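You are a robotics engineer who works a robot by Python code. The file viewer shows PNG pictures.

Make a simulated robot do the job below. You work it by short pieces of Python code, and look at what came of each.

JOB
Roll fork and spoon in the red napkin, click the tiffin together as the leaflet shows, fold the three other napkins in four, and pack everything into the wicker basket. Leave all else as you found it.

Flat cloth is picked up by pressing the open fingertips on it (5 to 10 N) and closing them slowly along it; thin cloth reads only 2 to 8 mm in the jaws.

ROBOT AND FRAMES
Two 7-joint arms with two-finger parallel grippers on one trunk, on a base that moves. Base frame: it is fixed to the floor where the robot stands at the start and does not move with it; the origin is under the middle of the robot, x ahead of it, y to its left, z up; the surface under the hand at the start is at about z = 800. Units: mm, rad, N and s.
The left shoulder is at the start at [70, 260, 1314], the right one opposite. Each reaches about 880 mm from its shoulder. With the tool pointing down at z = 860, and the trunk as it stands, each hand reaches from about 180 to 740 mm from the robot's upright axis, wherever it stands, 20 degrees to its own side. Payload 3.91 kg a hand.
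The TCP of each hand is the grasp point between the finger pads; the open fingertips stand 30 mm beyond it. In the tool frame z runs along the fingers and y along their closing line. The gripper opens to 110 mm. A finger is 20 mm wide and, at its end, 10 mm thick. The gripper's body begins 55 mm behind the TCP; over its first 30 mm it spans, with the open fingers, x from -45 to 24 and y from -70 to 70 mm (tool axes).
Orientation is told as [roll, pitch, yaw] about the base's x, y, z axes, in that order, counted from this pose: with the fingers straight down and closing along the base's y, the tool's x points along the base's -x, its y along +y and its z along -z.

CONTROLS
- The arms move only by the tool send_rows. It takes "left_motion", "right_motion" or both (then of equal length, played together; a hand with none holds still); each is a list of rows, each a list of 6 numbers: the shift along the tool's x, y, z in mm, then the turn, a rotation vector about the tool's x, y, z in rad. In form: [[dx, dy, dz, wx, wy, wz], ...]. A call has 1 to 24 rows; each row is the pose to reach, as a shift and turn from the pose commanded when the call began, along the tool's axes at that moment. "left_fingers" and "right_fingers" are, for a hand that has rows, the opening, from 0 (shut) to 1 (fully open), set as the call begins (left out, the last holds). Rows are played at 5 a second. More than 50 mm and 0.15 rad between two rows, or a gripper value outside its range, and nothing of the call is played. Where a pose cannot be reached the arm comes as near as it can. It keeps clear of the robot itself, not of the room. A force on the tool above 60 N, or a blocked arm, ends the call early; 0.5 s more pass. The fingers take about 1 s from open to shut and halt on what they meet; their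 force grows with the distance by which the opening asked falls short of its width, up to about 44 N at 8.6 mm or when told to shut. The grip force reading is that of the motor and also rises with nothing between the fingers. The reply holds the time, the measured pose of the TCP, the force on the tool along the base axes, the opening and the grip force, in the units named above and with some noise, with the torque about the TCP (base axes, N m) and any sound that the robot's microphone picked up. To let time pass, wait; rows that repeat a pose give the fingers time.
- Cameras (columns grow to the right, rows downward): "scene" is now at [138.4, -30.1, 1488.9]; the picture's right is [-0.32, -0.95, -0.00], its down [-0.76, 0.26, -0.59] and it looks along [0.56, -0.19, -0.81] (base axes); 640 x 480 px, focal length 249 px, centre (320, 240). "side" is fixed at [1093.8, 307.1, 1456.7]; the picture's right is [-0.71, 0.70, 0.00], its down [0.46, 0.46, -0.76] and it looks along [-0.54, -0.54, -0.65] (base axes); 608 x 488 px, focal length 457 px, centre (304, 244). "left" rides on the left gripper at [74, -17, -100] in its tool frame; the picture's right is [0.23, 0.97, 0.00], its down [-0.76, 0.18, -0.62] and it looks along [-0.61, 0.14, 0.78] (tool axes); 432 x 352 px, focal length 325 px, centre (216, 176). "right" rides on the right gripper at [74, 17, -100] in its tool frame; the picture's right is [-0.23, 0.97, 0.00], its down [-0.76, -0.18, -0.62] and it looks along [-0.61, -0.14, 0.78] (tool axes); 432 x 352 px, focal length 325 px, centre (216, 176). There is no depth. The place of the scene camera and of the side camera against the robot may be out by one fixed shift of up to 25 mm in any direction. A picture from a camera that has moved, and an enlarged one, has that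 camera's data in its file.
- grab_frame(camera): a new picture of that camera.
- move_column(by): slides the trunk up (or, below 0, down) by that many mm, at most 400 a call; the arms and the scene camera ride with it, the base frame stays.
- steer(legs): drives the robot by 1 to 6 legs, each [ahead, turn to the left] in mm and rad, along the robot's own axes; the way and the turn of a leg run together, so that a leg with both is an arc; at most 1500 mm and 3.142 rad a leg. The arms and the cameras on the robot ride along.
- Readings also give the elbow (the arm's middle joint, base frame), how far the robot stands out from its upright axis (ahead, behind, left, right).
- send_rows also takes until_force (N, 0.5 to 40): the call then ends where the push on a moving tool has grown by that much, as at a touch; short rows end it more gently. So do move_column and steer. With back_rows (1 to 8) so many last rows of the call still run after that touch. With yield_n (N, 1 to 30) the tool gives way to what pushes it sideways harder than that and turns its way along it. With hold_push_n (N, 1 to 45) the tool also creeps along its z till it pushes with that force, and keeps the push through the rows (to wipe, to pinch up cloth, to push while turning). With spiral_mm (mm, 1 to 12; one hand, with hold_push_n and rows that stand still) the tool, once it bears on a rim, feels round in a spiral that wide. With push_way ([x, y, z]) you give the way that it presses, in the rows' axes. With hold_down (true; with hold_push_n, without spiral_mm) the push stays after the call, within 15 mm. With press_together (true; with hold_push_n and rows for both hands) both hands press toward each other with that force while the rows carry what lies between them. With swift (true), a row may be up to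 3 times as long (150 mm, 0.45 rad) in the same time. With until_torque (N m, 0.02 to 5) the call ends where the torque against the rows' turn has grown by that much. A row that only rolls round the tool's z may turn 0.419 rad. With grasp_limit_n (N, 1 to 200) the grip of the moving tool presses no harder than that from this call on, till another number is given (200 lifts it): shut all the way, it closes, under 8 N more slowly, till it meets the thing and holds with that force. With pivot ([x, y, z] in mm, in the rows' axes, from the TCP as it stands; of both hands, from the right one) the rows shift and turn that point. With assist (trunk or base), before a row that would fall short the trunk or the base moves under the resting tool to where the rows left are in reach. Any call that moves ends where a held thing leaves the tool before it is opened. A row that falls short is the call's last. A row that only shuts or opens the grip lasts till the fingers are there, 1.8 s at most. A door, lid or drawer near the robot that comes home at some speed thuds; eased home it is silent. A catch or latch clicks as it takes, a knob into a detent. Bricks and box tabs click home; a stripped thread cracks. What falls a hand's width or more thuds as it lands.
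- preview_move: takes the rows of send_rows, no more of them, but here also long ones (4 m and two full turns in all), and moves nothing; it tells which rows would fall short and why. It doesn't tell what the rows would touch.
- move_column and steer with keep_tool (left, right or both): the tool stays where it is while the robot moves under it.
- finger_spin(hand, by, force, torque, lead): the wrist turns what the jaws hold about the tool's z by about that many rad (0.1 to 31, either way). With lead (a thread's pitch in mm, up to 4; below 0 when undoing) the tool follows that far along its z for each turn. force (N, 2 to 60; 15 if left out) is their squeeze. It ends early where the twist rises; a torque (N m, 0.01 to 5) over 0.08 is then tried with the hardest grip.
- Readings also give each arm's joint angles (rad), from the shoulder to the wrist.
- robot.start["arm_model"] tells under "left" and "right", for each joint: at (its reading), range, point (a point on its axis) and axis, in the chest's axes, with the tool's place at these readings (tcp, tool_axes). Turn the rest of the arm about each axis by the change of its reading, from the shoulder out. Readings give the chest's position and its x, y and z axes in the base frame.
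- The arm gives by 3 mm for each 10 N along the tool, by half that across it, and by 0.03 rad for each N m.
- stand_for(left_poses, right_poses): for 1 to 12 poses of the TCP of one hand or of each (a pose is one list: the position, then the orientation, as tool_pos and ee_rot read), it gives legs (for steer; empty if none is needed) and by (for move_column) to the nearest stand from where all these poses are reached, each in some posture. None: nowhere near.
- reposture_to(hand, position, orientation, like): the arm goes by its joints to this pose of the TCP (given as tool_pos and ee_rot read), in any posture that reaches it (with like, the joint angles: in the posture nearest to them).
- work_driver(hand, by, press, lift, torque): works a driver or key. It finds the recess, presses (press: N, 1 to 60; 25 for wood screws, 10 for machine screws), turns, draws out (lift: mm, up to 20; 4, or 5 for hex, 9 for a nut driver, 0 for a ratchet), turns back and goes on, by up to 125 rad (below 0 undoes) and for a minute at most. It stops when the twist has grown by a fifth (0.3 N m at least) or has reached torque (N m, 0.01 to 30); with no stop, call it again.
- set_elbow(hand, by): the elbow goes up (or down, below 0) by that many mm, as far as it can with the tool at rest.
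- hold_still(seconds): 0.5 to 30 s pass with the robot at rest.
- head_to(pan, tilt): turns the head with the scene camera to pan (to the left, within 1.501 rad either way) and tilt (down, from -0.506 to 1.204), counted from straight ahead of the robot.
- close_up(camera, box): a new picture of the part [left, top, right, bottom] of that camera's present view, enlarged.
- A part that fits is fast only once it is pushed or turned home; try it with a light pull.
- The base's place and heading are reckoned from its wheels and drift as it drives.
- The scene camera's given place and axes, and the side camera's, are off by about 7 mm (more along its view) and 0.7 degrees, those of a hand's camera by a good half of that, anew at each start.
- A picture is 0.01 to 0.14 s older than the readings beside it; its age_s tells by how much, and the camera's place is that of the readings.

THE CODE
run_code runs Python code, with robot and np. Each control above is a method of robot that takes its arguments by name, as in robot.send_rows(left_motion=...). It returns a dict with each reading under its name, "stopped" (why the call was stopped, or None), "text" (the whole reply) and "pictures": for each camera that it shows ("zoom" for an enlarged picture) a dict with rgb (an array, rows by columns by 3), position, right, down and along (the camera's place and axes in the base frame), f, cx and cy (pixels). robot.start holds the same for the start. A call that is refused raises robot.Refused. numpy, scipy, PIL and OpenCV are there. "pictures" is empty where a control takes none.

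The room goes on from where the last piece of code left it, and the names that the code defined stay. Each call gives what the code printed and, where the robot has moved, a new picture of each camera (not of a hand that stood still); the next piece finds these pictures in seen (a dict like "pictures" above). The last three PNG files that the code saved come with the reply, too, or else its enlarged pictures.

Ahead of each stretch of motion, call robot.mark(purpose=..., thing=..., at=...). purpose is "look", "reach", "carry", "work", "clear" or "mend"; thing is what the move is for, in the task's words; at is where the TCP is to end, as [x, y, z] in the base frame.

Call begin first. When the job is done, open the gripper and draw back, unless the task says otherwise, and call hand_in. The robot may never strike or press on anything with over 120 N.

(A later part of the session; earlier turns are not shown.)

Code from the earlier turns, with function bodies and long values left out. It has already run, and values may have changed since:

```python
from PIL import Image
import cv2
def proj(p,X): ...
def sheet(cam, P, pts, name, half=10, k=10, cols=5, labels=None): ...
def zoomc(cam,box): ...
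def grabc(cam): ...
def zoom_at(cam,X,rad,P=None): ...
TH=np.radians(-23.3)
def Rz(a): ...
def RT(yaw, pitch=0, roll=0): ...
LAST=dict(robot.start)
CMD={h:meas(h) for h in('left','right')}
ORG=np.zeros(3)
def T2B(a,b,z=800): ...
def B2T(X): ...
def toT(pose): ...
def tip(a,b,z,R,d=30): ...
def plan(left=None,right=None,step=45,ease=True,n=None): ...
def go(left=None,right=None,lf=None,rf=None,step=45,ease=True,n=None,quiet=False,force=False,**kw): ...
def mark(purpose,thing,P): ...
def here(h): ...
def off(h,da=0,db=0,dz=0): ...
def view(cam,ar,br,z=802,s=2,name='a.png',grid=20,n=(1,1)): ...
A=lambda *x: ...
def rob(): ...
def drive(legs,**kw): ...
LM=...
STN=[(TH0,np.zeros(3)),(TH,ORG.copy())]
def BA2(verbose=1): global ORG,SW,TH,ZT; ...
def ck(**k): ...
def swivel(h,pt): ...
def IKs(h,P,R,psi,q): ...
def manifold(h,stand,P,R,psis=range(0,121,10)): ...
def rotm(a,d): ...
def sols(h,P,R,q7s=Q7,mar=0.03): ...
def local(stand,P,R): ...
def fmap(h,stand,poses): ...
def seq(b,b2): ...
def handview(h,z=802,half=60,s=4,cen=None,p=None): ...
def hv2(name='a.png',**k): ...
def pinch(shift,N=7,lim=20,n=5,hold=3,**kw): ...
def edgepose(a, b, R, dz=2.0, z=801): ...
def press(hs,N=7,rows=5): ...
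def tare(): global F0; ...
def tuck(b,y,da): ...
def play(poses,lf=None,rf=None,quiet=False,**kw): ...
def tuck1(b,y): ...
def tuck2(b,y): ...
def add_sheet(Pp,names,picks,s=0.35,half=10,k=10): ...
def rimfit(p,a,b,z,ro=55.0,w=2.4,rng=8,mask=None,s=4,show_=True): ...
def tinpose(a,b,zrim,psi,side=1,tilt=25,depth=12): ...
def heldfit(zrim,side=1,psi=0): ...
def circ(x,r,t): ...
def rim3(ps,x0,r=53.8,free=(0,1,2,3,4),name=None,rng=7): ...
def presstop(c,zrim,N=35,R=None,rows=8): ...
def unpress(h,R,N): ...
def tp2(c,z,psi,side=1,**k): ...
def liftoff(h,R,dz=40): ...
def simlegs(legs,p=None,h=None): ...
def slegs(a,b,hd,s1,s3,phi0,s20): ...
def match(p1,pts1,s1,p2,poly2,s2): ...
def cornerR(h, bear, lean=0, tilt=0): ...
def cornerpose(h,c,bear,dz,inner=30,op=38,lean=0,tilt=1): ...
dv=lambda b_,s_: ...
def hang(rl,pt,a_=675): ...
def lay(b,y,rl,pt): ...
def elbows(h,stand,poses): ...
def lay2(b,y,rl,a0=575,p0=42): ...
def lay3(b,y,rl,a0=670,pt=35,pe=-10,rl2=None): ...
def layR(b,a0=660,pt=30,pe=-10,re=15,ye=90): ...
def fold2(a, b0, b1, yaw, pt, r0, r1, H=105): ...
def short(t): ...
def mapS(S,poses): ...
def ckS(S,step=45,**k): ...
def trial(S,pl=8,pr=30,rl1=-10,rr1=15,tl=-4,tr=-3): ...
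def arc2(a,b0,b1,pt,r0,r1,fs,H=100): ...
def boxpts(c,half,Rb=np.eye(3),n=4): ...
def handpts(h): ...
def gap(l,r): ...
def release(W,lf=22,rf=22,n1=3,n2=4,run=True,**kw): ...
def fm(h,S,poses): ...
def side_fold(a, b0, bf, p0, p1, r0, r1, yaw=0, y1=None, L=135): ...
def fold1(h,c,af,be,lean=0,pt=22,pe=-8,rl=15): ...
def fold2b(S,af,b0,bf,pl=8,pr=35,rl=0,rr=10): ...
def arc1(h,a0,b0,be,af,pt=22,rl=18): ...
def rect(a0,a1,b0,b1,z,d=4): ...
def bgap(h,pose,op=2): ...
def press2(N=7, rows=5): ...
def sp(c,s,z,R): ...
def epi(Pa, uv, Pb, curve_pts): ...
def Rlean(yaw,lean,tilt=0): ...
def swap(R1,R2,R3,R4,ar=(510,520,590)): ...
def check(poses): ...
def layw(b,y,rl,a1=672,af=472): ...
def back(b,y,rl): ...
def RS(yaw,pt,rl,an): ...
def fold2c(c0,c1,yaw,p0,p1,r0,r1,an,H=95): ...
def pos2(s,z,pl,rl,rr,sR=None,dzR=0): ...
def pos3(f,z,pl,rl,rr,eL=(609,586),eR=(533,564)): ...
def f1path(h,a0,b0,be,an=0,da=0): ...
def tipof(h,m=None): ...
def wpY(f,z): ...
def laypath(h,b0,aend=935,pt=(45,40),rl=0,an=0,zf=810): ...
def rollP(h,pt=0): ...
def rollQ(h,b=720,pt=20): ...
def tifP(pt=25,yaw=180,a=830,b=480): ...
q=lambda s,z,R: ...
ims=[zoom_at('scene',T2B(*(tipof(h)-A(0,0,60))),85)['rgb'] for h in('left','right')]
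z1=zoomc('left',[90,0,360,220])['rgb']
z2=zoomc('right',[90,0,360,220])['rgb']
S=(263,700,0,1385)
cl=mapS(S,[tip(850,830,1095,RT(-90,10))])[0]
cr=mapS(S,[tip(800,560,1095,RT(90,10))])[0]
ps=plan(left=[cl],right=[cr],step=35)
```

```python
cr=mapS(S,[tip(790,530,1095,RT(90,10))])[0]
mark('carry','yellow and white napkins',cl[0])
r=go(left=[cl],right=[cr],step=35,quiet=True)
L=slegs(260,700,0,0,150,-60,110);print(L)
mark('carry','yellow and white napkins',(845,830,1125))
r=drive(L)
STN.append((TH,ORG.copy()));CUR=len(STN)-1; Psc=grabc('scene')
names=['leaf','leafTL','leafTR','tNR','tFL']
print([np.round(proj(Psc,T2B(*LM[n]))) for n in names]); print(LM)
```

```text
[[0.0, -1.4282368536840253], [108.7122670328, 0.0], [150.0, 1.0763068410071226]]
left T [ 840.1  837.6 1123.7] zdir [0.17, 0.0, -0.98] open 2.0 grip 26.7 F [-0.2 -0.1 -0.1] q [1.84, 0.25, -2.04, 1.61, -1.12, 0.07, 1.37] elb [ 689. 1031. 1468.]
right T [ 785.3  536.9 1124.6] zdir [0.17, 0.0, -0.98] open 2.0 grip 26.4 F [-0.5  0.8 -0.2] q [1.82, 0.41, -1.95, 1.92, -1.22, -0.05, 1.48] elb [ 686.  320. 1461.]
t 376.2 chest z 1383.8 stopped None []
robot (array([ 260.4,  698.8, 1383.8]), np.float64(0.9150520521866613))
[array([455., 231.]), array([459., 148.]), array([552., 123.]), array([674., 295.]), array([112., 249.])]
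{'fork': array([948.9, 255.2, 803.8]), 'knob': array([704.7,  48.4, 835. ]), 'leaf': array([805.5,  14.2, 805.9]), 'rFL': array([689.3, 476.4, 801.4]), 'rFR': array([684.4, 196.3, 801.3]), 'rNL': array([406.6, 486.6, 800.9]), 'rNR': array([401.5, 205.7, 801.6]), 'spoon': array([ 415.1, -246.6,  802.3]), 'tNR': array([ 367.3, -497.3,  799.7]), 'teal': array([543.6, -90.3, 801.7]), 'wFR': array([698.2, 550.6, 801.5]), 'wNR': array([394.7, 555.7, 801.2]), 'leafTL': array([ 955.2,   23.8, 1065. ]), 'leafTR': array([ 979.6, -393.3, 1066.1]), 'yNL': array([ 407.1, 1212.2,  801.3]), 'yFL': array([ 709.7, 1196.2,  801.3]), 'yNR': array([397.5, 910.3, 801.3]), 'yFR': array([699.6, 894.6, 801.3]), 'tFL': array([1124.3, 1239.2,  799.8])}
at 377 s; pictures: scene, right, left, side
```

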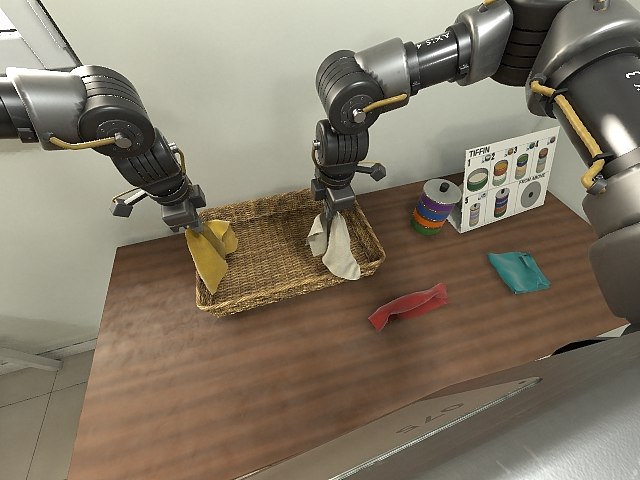

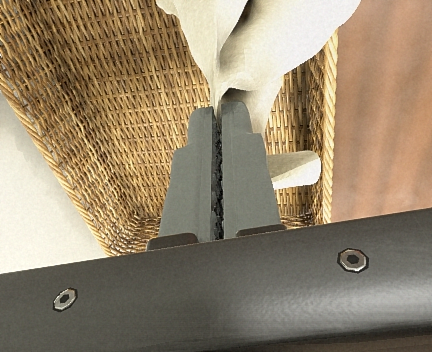

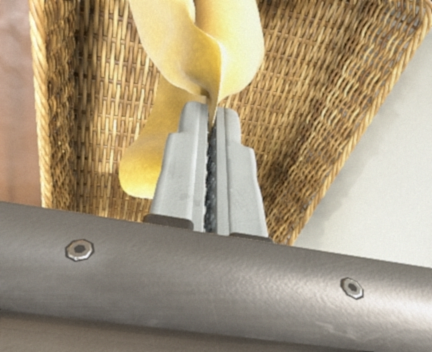

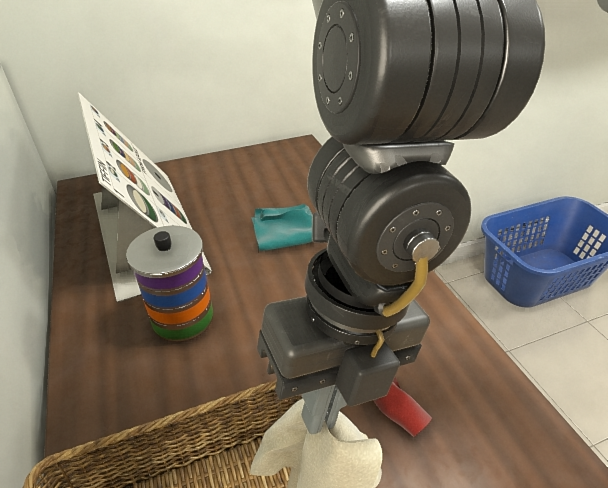

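```python
names=['leaf','leafTL','leafTR','tFL']
sheet('scene',Psc,[proj(Psc,T2B(*LM[n])) for n in names],'b.png',labels=names,cols=4)
ims=[zoom_at('scene',T2B(*(tipof(h)-A(0,0,70))),105)['rgb'] for h in('left','right')]
Image.fromarray(np.hstack(ims)).save('a.png')
```

```text
at 379 s; pictures: b.png, a.png
```

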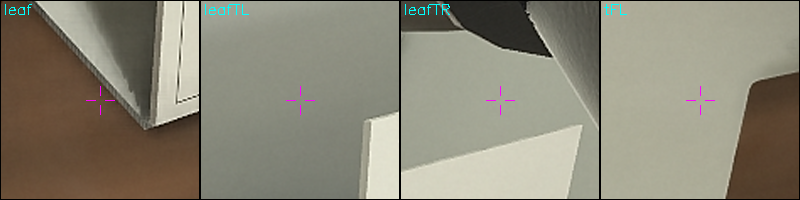

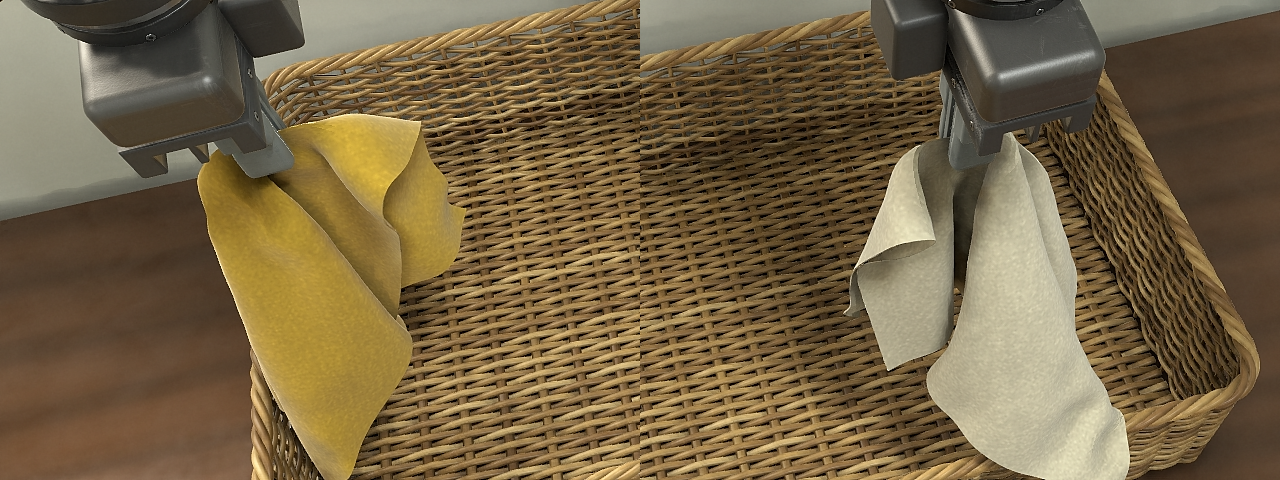

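```python
add_sheet(Psc,names,{'leaf':(151,127),'leafTL':(367,119),'leafTR':(582,124),'tFL':(751,82)});BA2(0)
print(np.degrees(TH),ORG,rob());print({h:tipof(h) for h in CMD})
Psc=grabc('scene')
z1=zoomc('side',[220,330,440,488])['rgb']
Image.fromarray(cv2.resize(z1,None,fx=1.3,fy=1.3)).save('a.png')
z1=grabc('left')['rgb'];z2=grabc('right')['rgb']
Image.fromarray(cv2.resize(np.hstack([z1,z2]),None,fx=1.5,fy=1.5)).save('b.png')
```

```text
-25.334380799470015 [-38.5  14.7   0. ] (array([ 265.9,  701.6, 1383.8]), np.float64(1.8070309683256562))
{'left': array([ 848.6,  849.4, 1094.2]), 'right': array([ 798.4,  547.9, 1095.1])}
at 379 s; pictures: a.png, b.png
```

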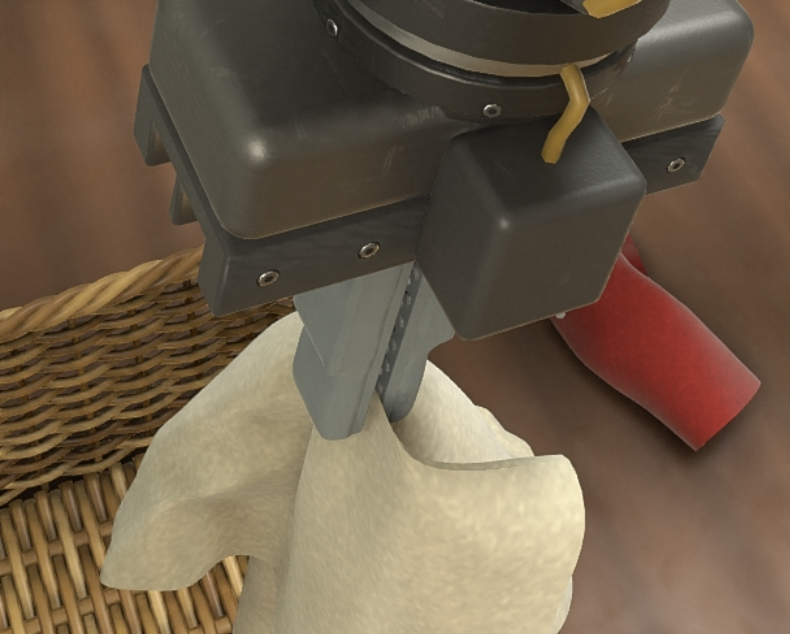

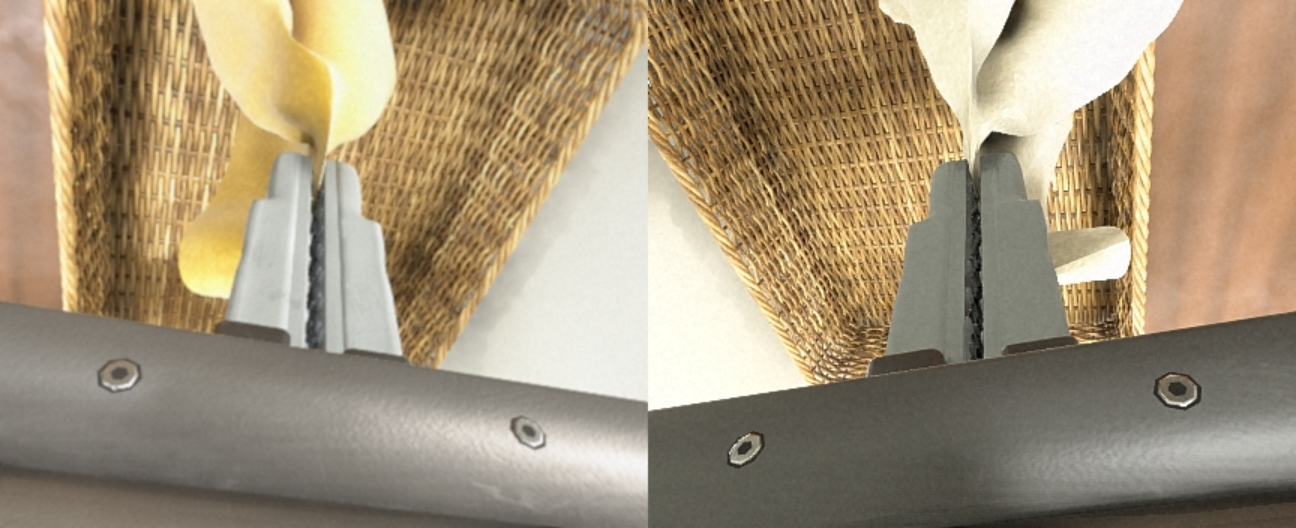

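```python
ZY=zoom_at('scene',T2B(*(tipof('left')-A(20,0,85))),120);ZW=zoom_at('scene',T2B(*(tipof('right')-A(20,0,85))),120)
Image.fromarray(cv2.resize(ZY['rgb'],None,fx=1.6,fy=1.6,interpolation=cv2.INTER_CUBIC)).save('a.png')
Image.fromarray(cv2.resize(ZW['rgb'],None,fx=1.6,fy=1.6,interpolation=cv2.INTER_CUBIC)).save('b.png')
def rayT(P,u,v):
    d=np.array(P['along'])+(u-P['cx'])/P['f']*np.array(P['right'])+(v-P['cy'])/P['f']*np.array(P['down']);d/=np.linalg.norm(d)
    return B2T(P['position']),Rz(-TH)@d
def onsphere(P,u,v,c,rad):
    o,d=rayT(P,u,v);t=(c-o)@d;m=np.linalg.norm(o+t*d-c)
    if m>rad: return round(m),None
    s=np.sqrt(rad**2-m*m);return round(m),(o+(t+s)*d-c).round(),(o+(t-s)*d-c).round()
print(onsphere(Psc,214,293,tipof('left'),150),onsphere(Psc,358,279,tipof('right'),150))
```

```text
(155, None) (169, None)
at 379 s; pictures: a.png, b.png
```

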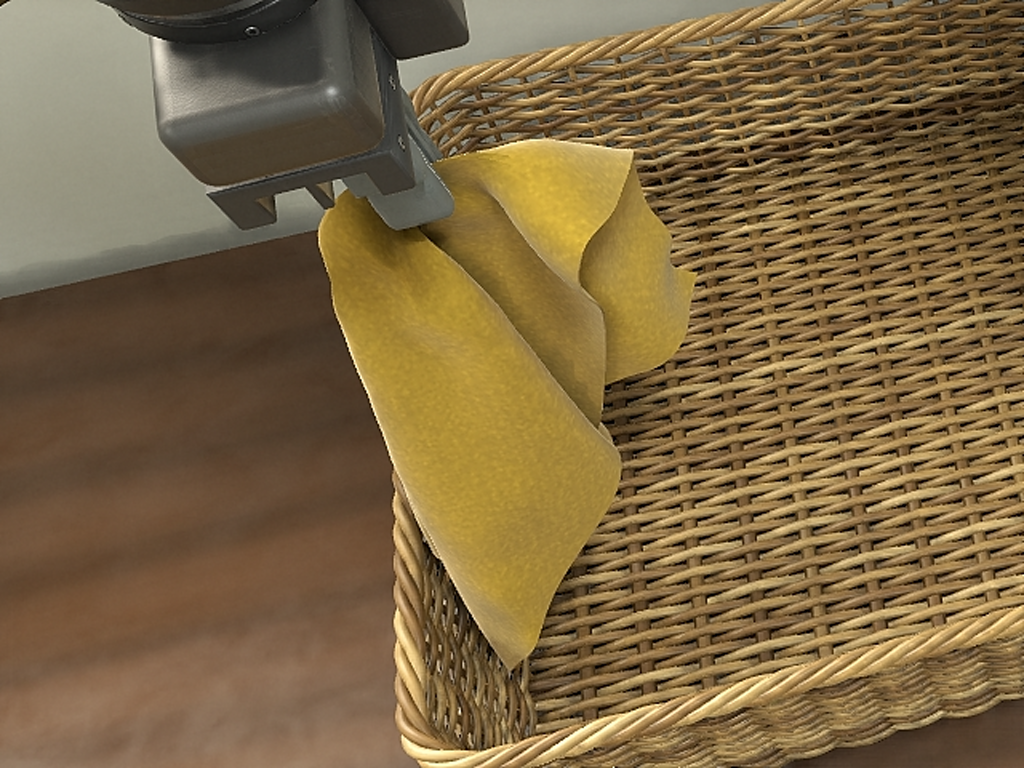

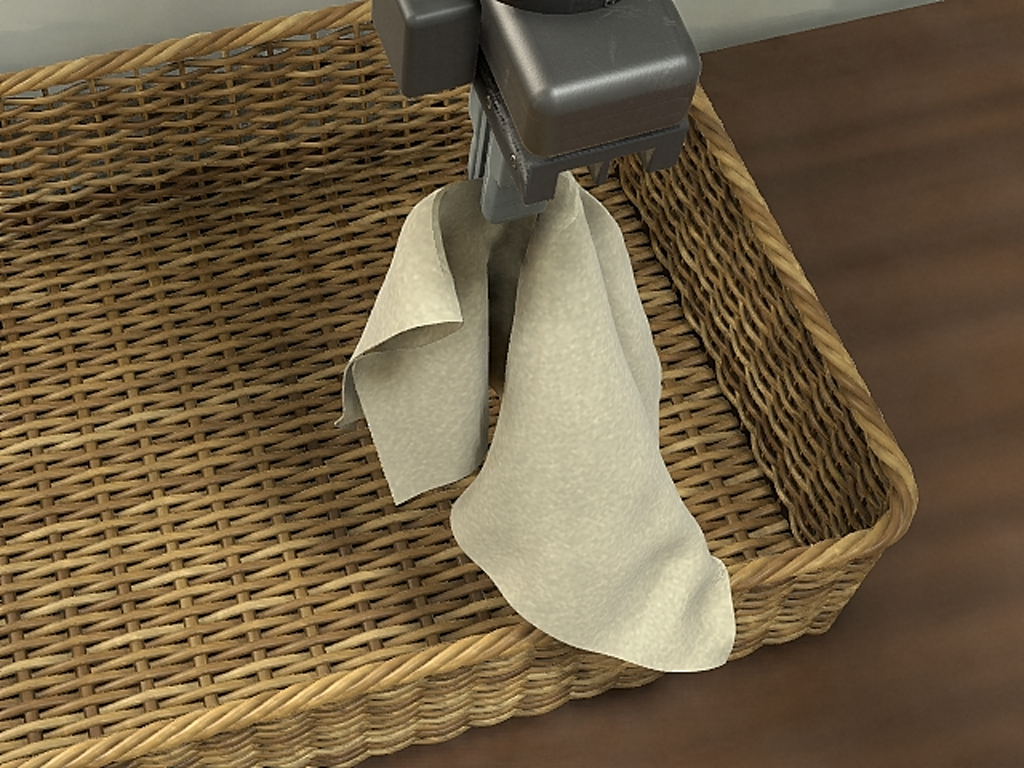

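```python
def trace(P,u,v,c,zs=(1000,960,920,880,840,810)):
    o,d=rayT(P,u,v);return [((o+(z-o[2])/d[2]*d).round().tolist(),round(float(np.linalg.norm(o+(z-o[2])/d[2]*d-c)))) for z in zs]
print(B2T(Psc['position']))
for nm,(u,v) in {'tip':(510,670),'mid':(620,460),'ce':(633,150),'c2':(694,272)}.items(): print('Y',nm,trace(ZY,u/1.6,v/1.6,tipof('left')))
for nm,(u,v) in {'tip':(725,668),'mid':(452,520),'ce':(462,321),'c2':(396,505),'c3':(335,426)}.items(): print('W',nm,trace(ZW,u/1.6,v/1.6,tipof('right')))
print(LAST['left_contact_force'],LAST['right_contact_force'],LAST['left_ft_torque'],LAST['right_ft_torque'])
```

```text
[ 415.7  691.1 1543.2]
Y tip [([719.0, 858.0, 1000.0], 160), ([742.0, 870.0, 960.0], 173), ([764.0, 883.0, 920.0], 196), ([786.0, 895.0, 880.0], 228), ([809.0, 907.0, 840.0], 264), ([826.0, 916.0, 810.0], 293)]
Y mid [([790.0, 816.0, 1000.0], 116), ([818.0, 825.0, 960.0], 140), ([845.0, 835.0, 920.0], 175), ([873.0, 844.0, 880.0], 216), ([901.0, 853.0, 840.0], 259), ([921.0, 860.0, 810.0], 293)]
Y ce [([937.0, 798.0, 1000.0], 139), ([976.0, 806.0, 960.0], 190), ([1014.0, 814.0, 920.0], 243), ([1052.0, 822.0, 880.0], 297), ([1091.0, 830.0, 840.0], 352), ([1120.0, 835.0, 810.0], 393)]
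Y c2 [([867.0, 781.0, 1000.0], 118), ([900.0, 788.0, 960.0], 156), ([934.0, 795.0, 920.0], 201), ([967.0, 801.0, 880.0], 249), ([1000.0, 808.0, 840.0], 299), ([1025.0, 813.0, 810.0], 337)]
W tip [([655.0, 515.0, 1000.0], 175), ([673.0, 502.0, 960.0], 190), ([690.0, 489.0, 920.0], 214), ([708.0, 477.0, 880.0], 244), ([726.0, 464.0, 840.0], 278), ([739.0, 454.0, 810.0], 306)]
W mid [([737.0, 584.0, 1000.0], 119), ([761.0, 577.0, 960.0], 143), ([785.0, 569.0, 920.0], 177), ([808.0, 561.0, 880.0], 216), ([832.0, 553.0, 840.0], 257), ([850.0, 547.0, 810.0], 290)]
W ce [([821.0, 554.0, 1000.0], 98), ([851.0, 544.0, 960.0], 145), ([880.0, 534.0, 920.0], 194), ([910.0, 524.0, 880.0], 244), ([940.0, 513.0, 840.0], 294), ([962.0, 506.0, 810.0], 332)]
W c2 [([749.0, 601.0, 1000.0], 120), ([774.0, 595.0, 960.0], 145), ([798.0, 588.0, 920.0], 180), ([823.0, 582.0, 880.0], 219), ([847.0, 575.0, 840.0], 261), ([866.0, 570.0, 810.0], 294)]
W c3 [([788.0, 613.0, 1000.0], 116), ([816.0, 607.0, 960.0], 148), ([843.0, 601.0, 920.0], 188), ([870.0, 596.0, 880.0], 232), ([898.0, 590.0, 840.0], 277), ([918.0, 586.0, 810.0], 312)]
[-0.2, 0.0, -0.1] [-0.1, 0.9, -0.2] [0.01, -0.04, 0.0] [-0.11, -0.02, -0.05]
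at 379 s; pictures: none, as the robot has not moved
```

```python
tl=tipof('left');tr=tipof('right')
wl=[tip(tl[0]-5,tl[1]+5,1165,RT(-90,20)),tip(835,900,1205,RT(-90,25))]
wr=[tip(tr[0],tr[1]+15,1165,RT(90,20)),tip(810,620,1205,RT(90,25))]
ps=plan(left=wl,right=wr,step=30);print(len(ps['left']),short(check(ps)),min(gap(l,r) for l,r in zip(ps['left'],ps['right'])))
# side-by-side clearance for later
for sp in (100,115,130):
    print(sp,[ (ln,gap(tip(600,700+sp/2,802,Rlean(-90,ln)),tip(600,700-sp/2,802,Rlean(90,ln)))) for ln in (0,5,10,15,20)])
```

```text
6 OK 188.0
100 [(0, 8.0), (5, 24.2), (10, 41.0), (15, 58.2), (20, 75.8)]
115 [(0, 23.0), (5, 39.2), (10, 56.0), (15, 73.2), (20, 90.8)]
130 [(0, 38.0), (5, 54.2), (10, 71.0), (15, 88.2), (20, 105.8)]
at 379 s; pictures: scene, side
```

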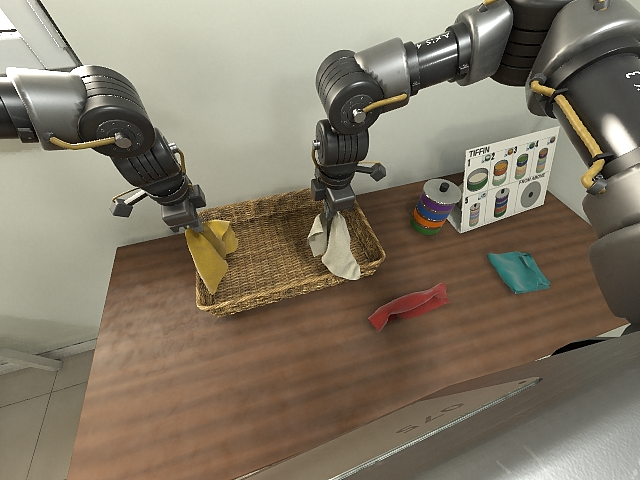

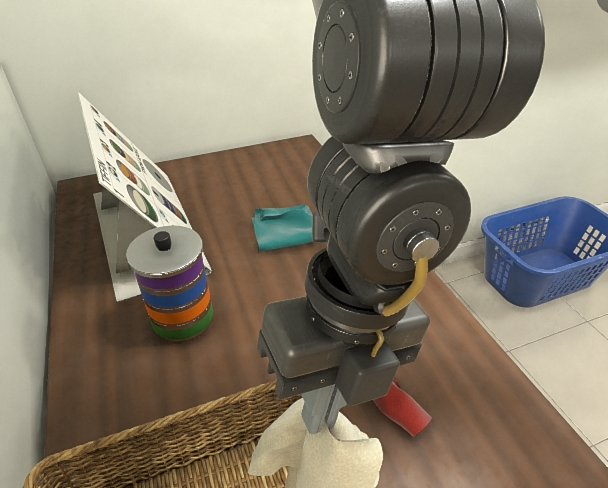

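```python
mark('mend','yellow and white napkins',(825,900,1232))
r=go(left=wl,right=wr,step=30)
ZY=zoom_at('scene',T2B(*(tipof('left')-A(0,0,130))),150);ZW=zoom_at('scene',T2B(*(tipof('right')-A(0,0,130))),150)
Image.fromarray(np.hstack([ZY['rgb'],ZW['rgb']])).save('a.png')
```

```text
left T [ 822.1  899.9 1232.3] zdir [0.42, -0.0, -0.91] open 2.0 grip 26.4 F [ 0.  -0.5  0.6] q [2.07, 0.45, -1.98, 1.98, -1.19, -0.1, 1.47] elb [ 639. 1113. 1541.]
right T [ 796.3  620.9 1232. ] zdir [0.42, 0.0, -0.91] open 2.0 grip 26.5 F [-0.4  0.6 -0.3] q [2.1, 0.21, -1.96, 2.01, -1.2, -0.07, 1.8] elb [ 675.  404. 1564.]
t 380.8 chest z 1383.4 stopped None ["left joints allow a turn about the tool's z of: [4.538, -1.571]", "right joints allow a turn about the tool's z of: [1.222, -4.887]"]
at 382 s; pictures: scene, right, left, side, a.png
```

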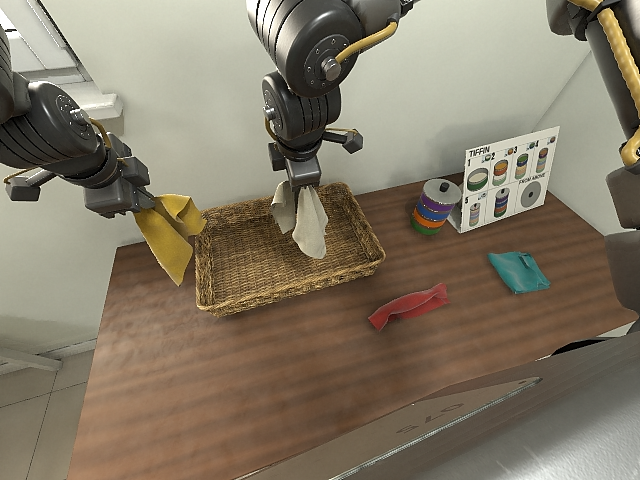

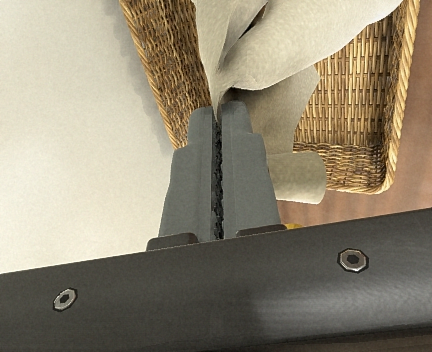

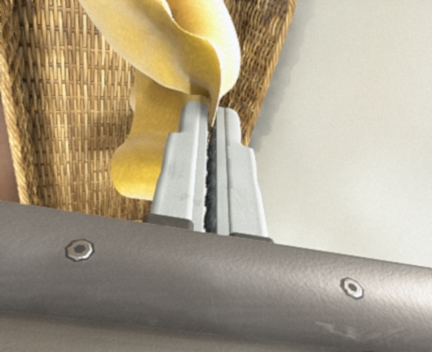

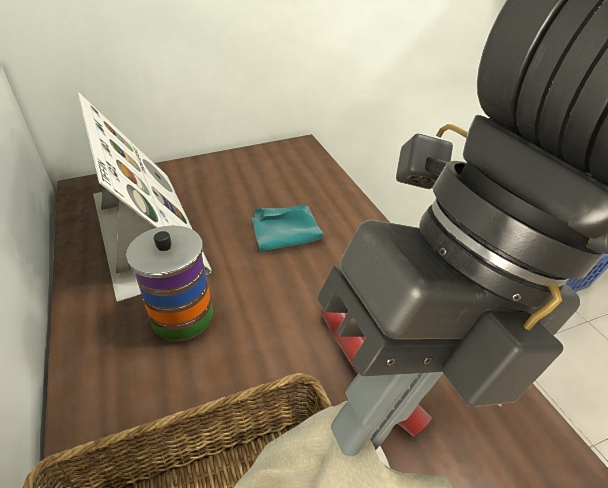

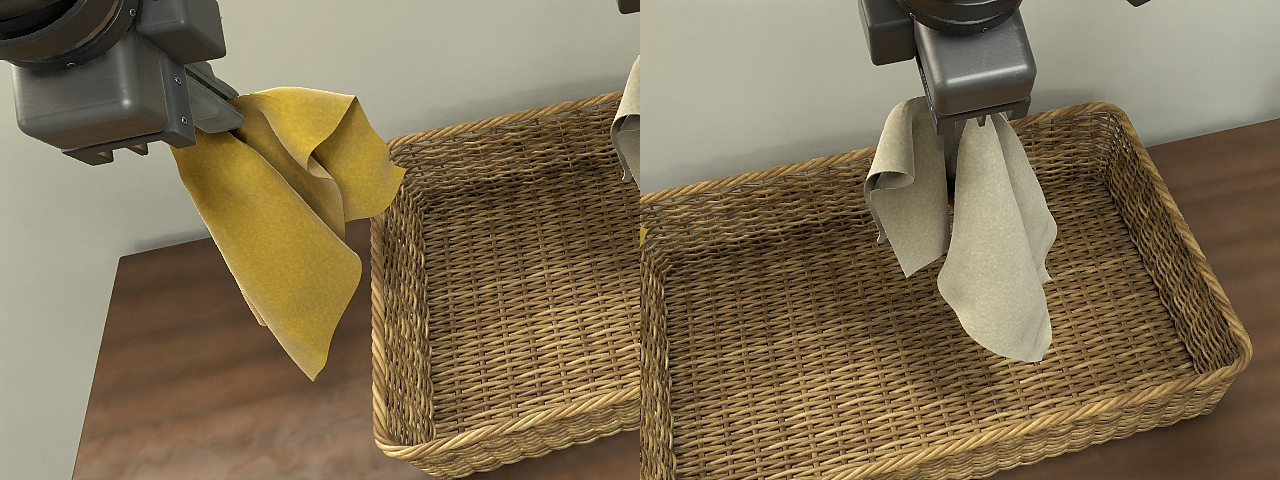

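```python
mark('mend','yellow and white napkins',(640,895,1232))
r=drive([[-182,0]])
wl=[tip(640,955,1090,RT(0,8))];wr=[tip(635,670,1090,RT(0,8))]
ps=plan(left=wl,right=wr,step=35);t=short(check(ps));print(len(ps['left']),t,min(gap(l,r) for l,r in zip(ps['left'],ps['right'])))
if t=='OK':
    mark('mend','yellow and white napkins',(636,955,1120))
    r=play(ps)
ZY=zoom_at('scene',T2B(*(tipof('left')-A(0,0,130))),150);ZW=zoom_at('scene',T2B(*(tipof('right')-A(0,0,130))),150)
Image.fromarray(np.hstack([ZY['rgb'],ZW['rgb']])).save('a.png')
```

```text
left T [ 649.1  893.  1232.8] zdir [0.42, -0.0, -0.91] open 2.0 grip 26.2 F [ 0.  -0.8  0.8] q [2.07, 0.45, -1.98, 1.98, -1.19, -0.1, 1.47] elb [ 467. 1107. 1541.]
right T [ 622.5  614.4 1232.6] zdir [0.42, 0.0, -0.91] open 2.0 grip 26.9 F [-0.1  0.3 -0.5] q [2.1, 0.21, -1.96, 2.01, -1.2, -0.07, 1.81] elb [ 501.  398. 1564.]
t 385.2 chest z 1383.4 stopped None []
robot (array([  92. ,  696.3, 1383.4]), np.float64(1.6377487563181758))
16 r:16 joint 5, 7 at its end (1 is  4.0 125.7
at 387 s; pictures: scene, right, left, side, a.png
```

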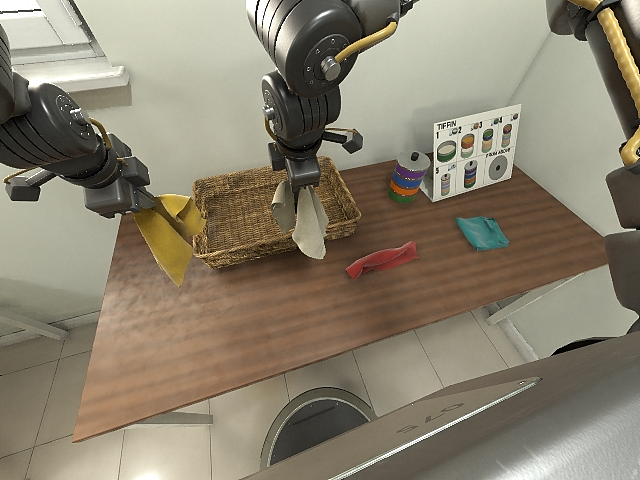

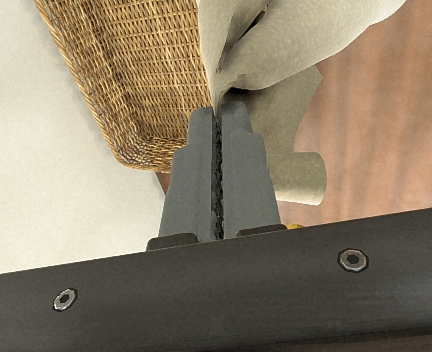

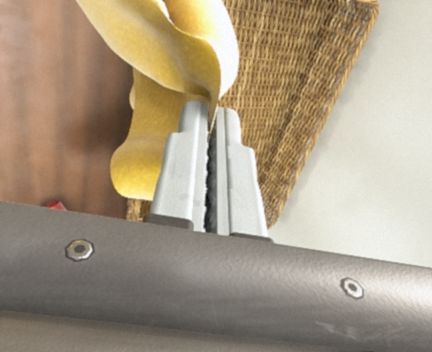

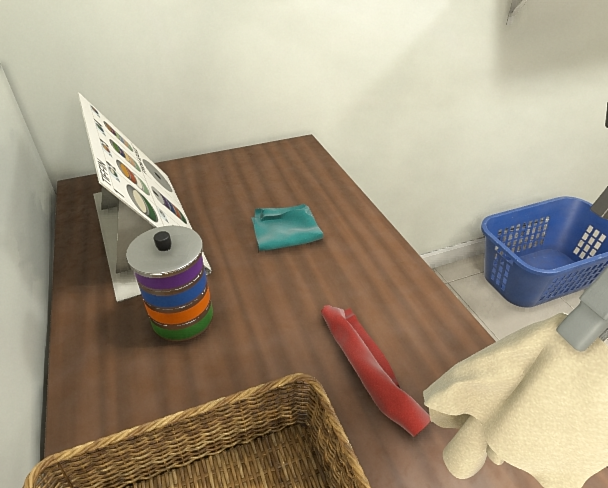

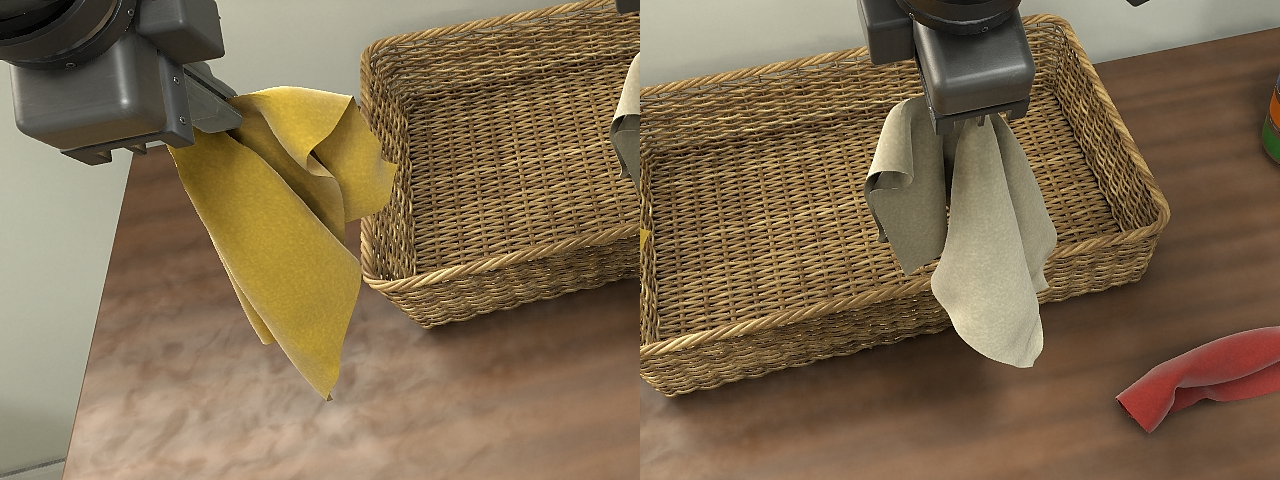

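```python
wl=[tip(640,965,1095,RT(0,8))];wr=[tip(635,665,1095,RT(15,8))]
ps=plan(left=wl,right=wr,step=35);t=short(check(ps));print(len(ps['left']),t,min(gap(l,r) for l,r in zip(ps['left'],ps['right'])))
if t=='OK':
    mark('mend','yellow and white napkins',(636,965,1125))
    r=play(ps)
ZY=zoom_at('scene',T2B(*(tipof('left')-A(0,0,130))),150);ZW=zoom_at('scene',T2B(*(tipof('right')-A(0,0,130))),150)
Image.fromarray(np.hstack([ZY['rgb'],ZW['rgb']])).save('a.png')
```

```text
16 OK 141.7
left T [ 636.9  964.6 1124.2] zdir [0.14, 0.0, -0.99] open 2.0 grip 26.6 F [-0.3 -0.   0.2] q [1.81, 0.58, -1.95, 1.8, -1.23, 0.01, 2.74] elb [ 475. 1152. 1450.]
right T [ 632.2  663.9 1124.1] zdir [0.14, -0.0, -0.99] open 2.0 grip 26.8 F [-0.3  0.5 -0.1] q [1.82, 0.08, -1.96, 1.63, -1.19, 0.09, 2.88] elb [ 540.  449. 1466.]
t 393.6 chest z 1383.7 stopped None ["left joints allow a turn about the tool's z of: [5.76, -0.175]", "right joints allow a turn about the tool's z of: [0.175, -6.109]"]
at 395 s; pictures: scene, right, left, side, a.png
```

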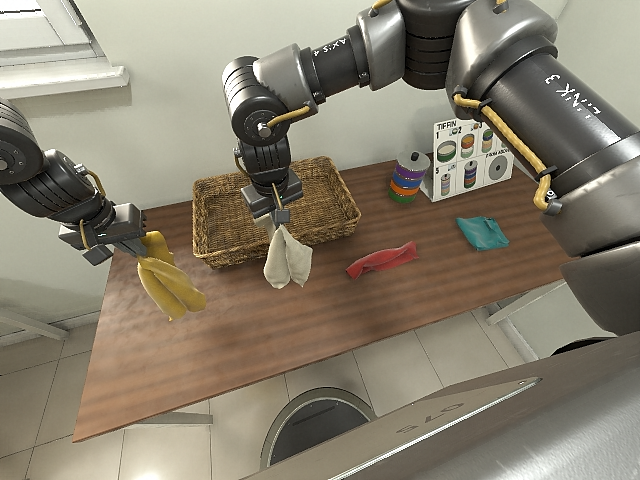

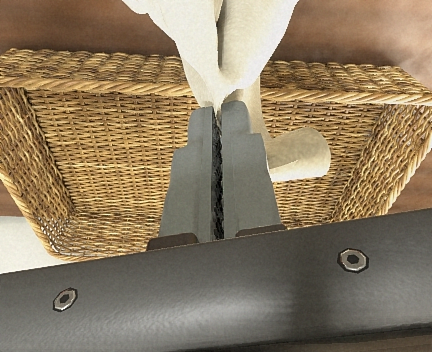

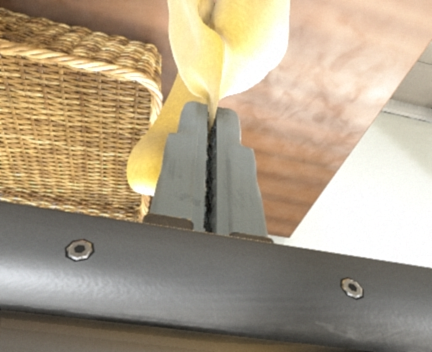

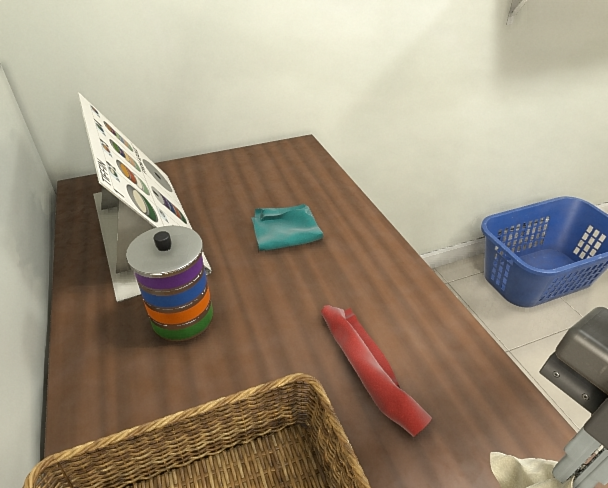

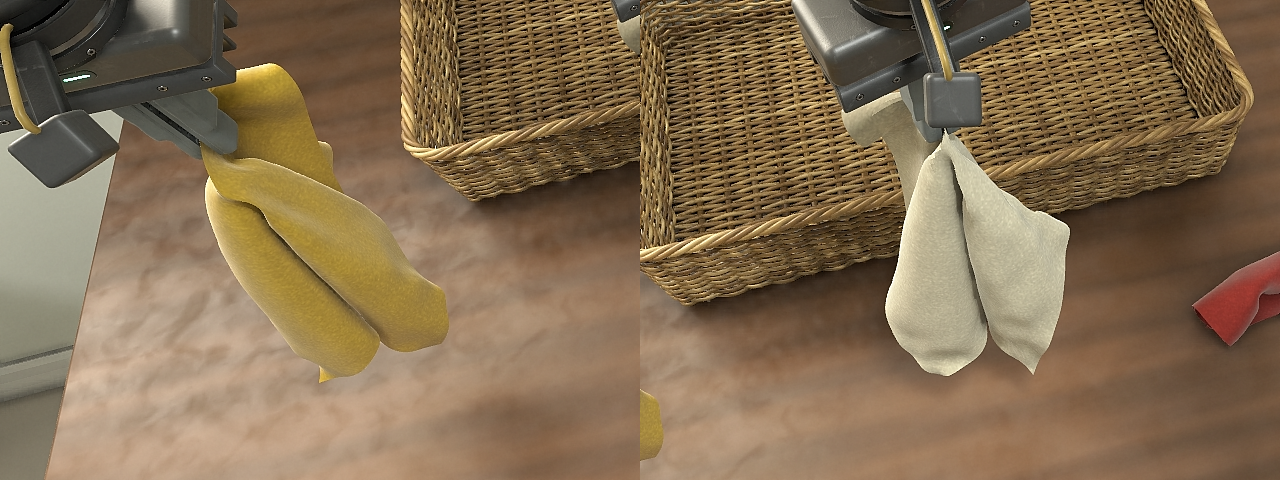

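```python
pth=[(640,1040,8),(590,950,6),(500,875,4),(410,832,3)]
wl=[tip(a,970,z,RT(-5*i,p)) for i,(a,z,p) in enumerate(pth)];wr=[tip(a,665,z,RT(15+2*i,p)) for i,(a,z,p) in enumerate(pth)]
ps=plan(left=wl,right=wr,step=30);t=short(check(ps));print(len(ps['left']),t,min(gap(l,r) for l,r in zip(ps['left'],ps['right'])))
if t=='OK':
    mark('mend','yellow and white napkins',(408,970,862))
    r=play(ps)
    Image.fromarray(view('scene',(350,740),(500,1150),805,1.8,'a.png',20,(2,1))).save('a.png')
```

```text
14 OK 156.8
left T [408.9 969.9 862.8] zdir [0.05, -0.0, -1.0] open 2.0 grip 26.8 F [-0.4  0.3 -0.2] q [1.17, 0.67, -2.14, 2.04, -0.9, -0.68, 2.51] elb [ 430. 1181. 1247.]
right T [408.1 664.1 861.9] zdir [0.05, -0.0, -1.0] open 2.0 grip 26.4 F [ 0.   0.  -0.1] q [1.09, 0.03, -2.0, 1.79, -1.25, -0.61, 3.0] elb [ 500.  464. 1198.]
t 399.5 chest z 1383.8 stopped None ["left joints allow a turn about the tool's z of: [5.585, -0.524]", "right joints allow a turn about the tool's z of: [0.0, -6.283]"]
at 400 s; pictures: scene, right, left, side, a.png
```

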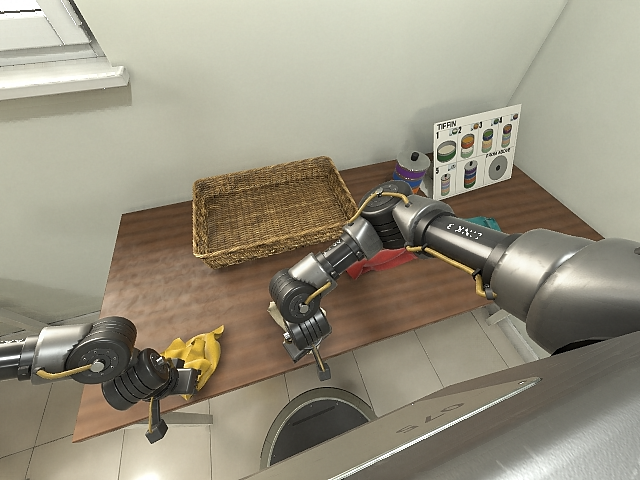

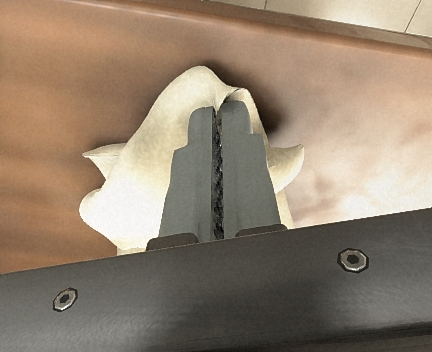

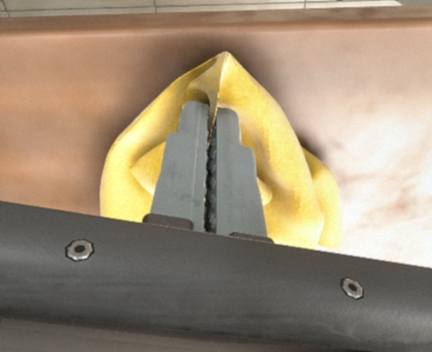

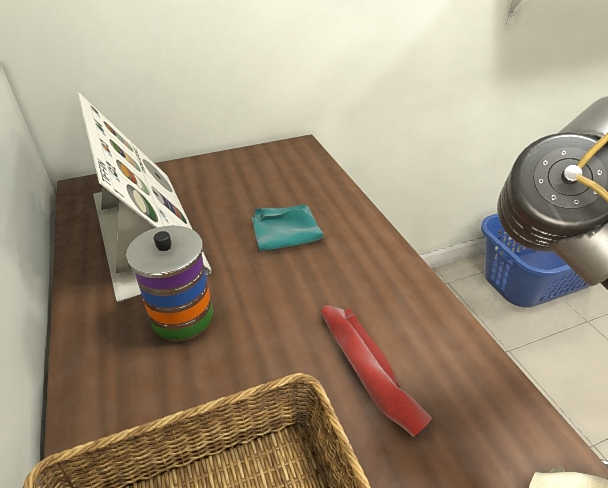

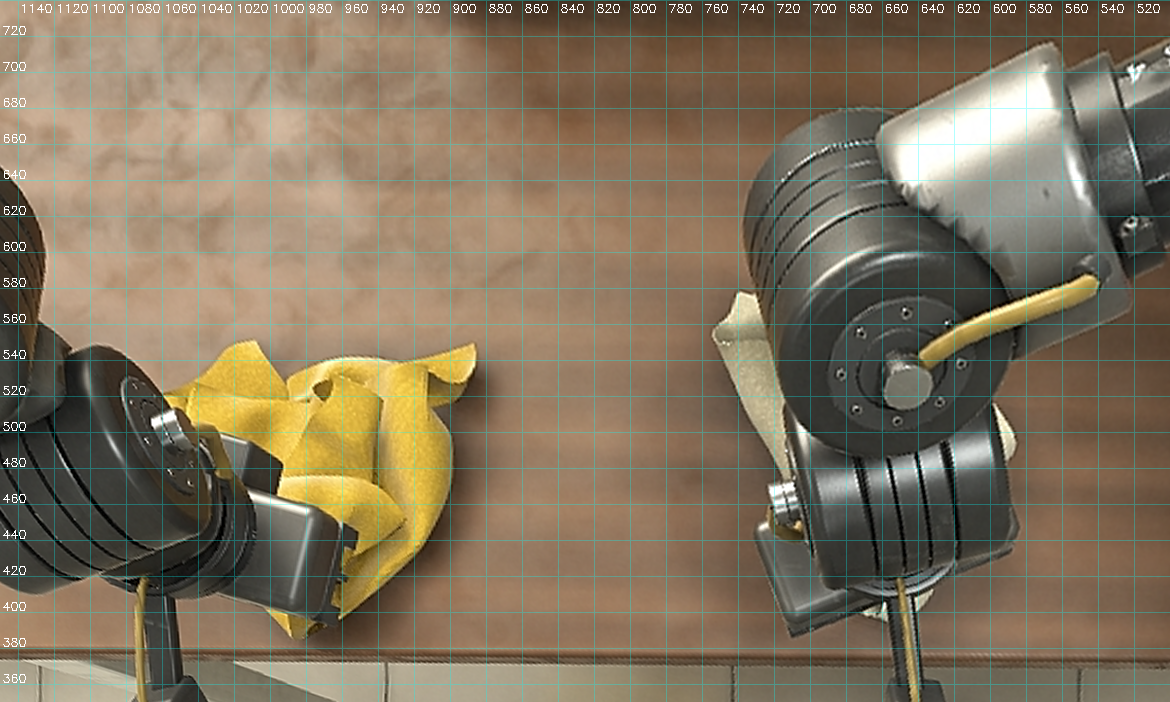

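```python
wl=[off('left',0,0,4),tip(425,965,880,RT(-20,3)),tip(530,880,930,RT(-60,0,-8))]
wr=[off('right',0,0,4),tip(425,655,880,RT(25,3)),tip(520,510,930,RT(65,0,8))]
mark('clear','yellow and white napkins',(530,884,960))
r=release({'left':wl,'right':wr},lf=40,rf=40,n1=2,n2=9)
Image.fromarray(view('scene',(360,660),(540,820),805,3.2,'a.png',20,(1,1))).save('a.png')
Psc=grabc('scene');ZW=zoom_at('scene',T2B(480,670,810),115);Image.fromarray(cv2.resize(ZW['rgb'],None,fx=1.8,fy=1.8,interpolation=cv2.INTER_CUBIC)).save('b.png')
```

```text
OK [157.6, 157.6, 159.2, 165.4, 175.4, 188.0, 203.3, 221.2, 241.8, 264.2, 286.2]
left T [529.7 885.  959. ] zdir [-0.0, -0.14, -0.99] open 40.0 grip 0.0 F [-0.5  0.4 -0.1] q [1.46, 0.5, -2.03, 1.89, -0.97, -0.22, 1.82] elb [ 492. 1125. 1331.]
right T [519.8 507.3 960. ] zdir [0.0, 0.14, -0.99] open 40.0 grip 0.0 F [-0.5  0.3 -0.2] q [1.38, 0.61, -1.93, 1.98, -1.05, -0.29, 1.76] elb [ 494.  253. 1311.]
t 402.3 chest z 1383.2 stopped None ["left joints allow a turn about the tool's z of: [4.887, -1.222]", "right joints allow a turn about the tool's z of: [1.222, -4.887]"]
at 402 s; pictures: scene, right, left, side, a.png, b.png
```

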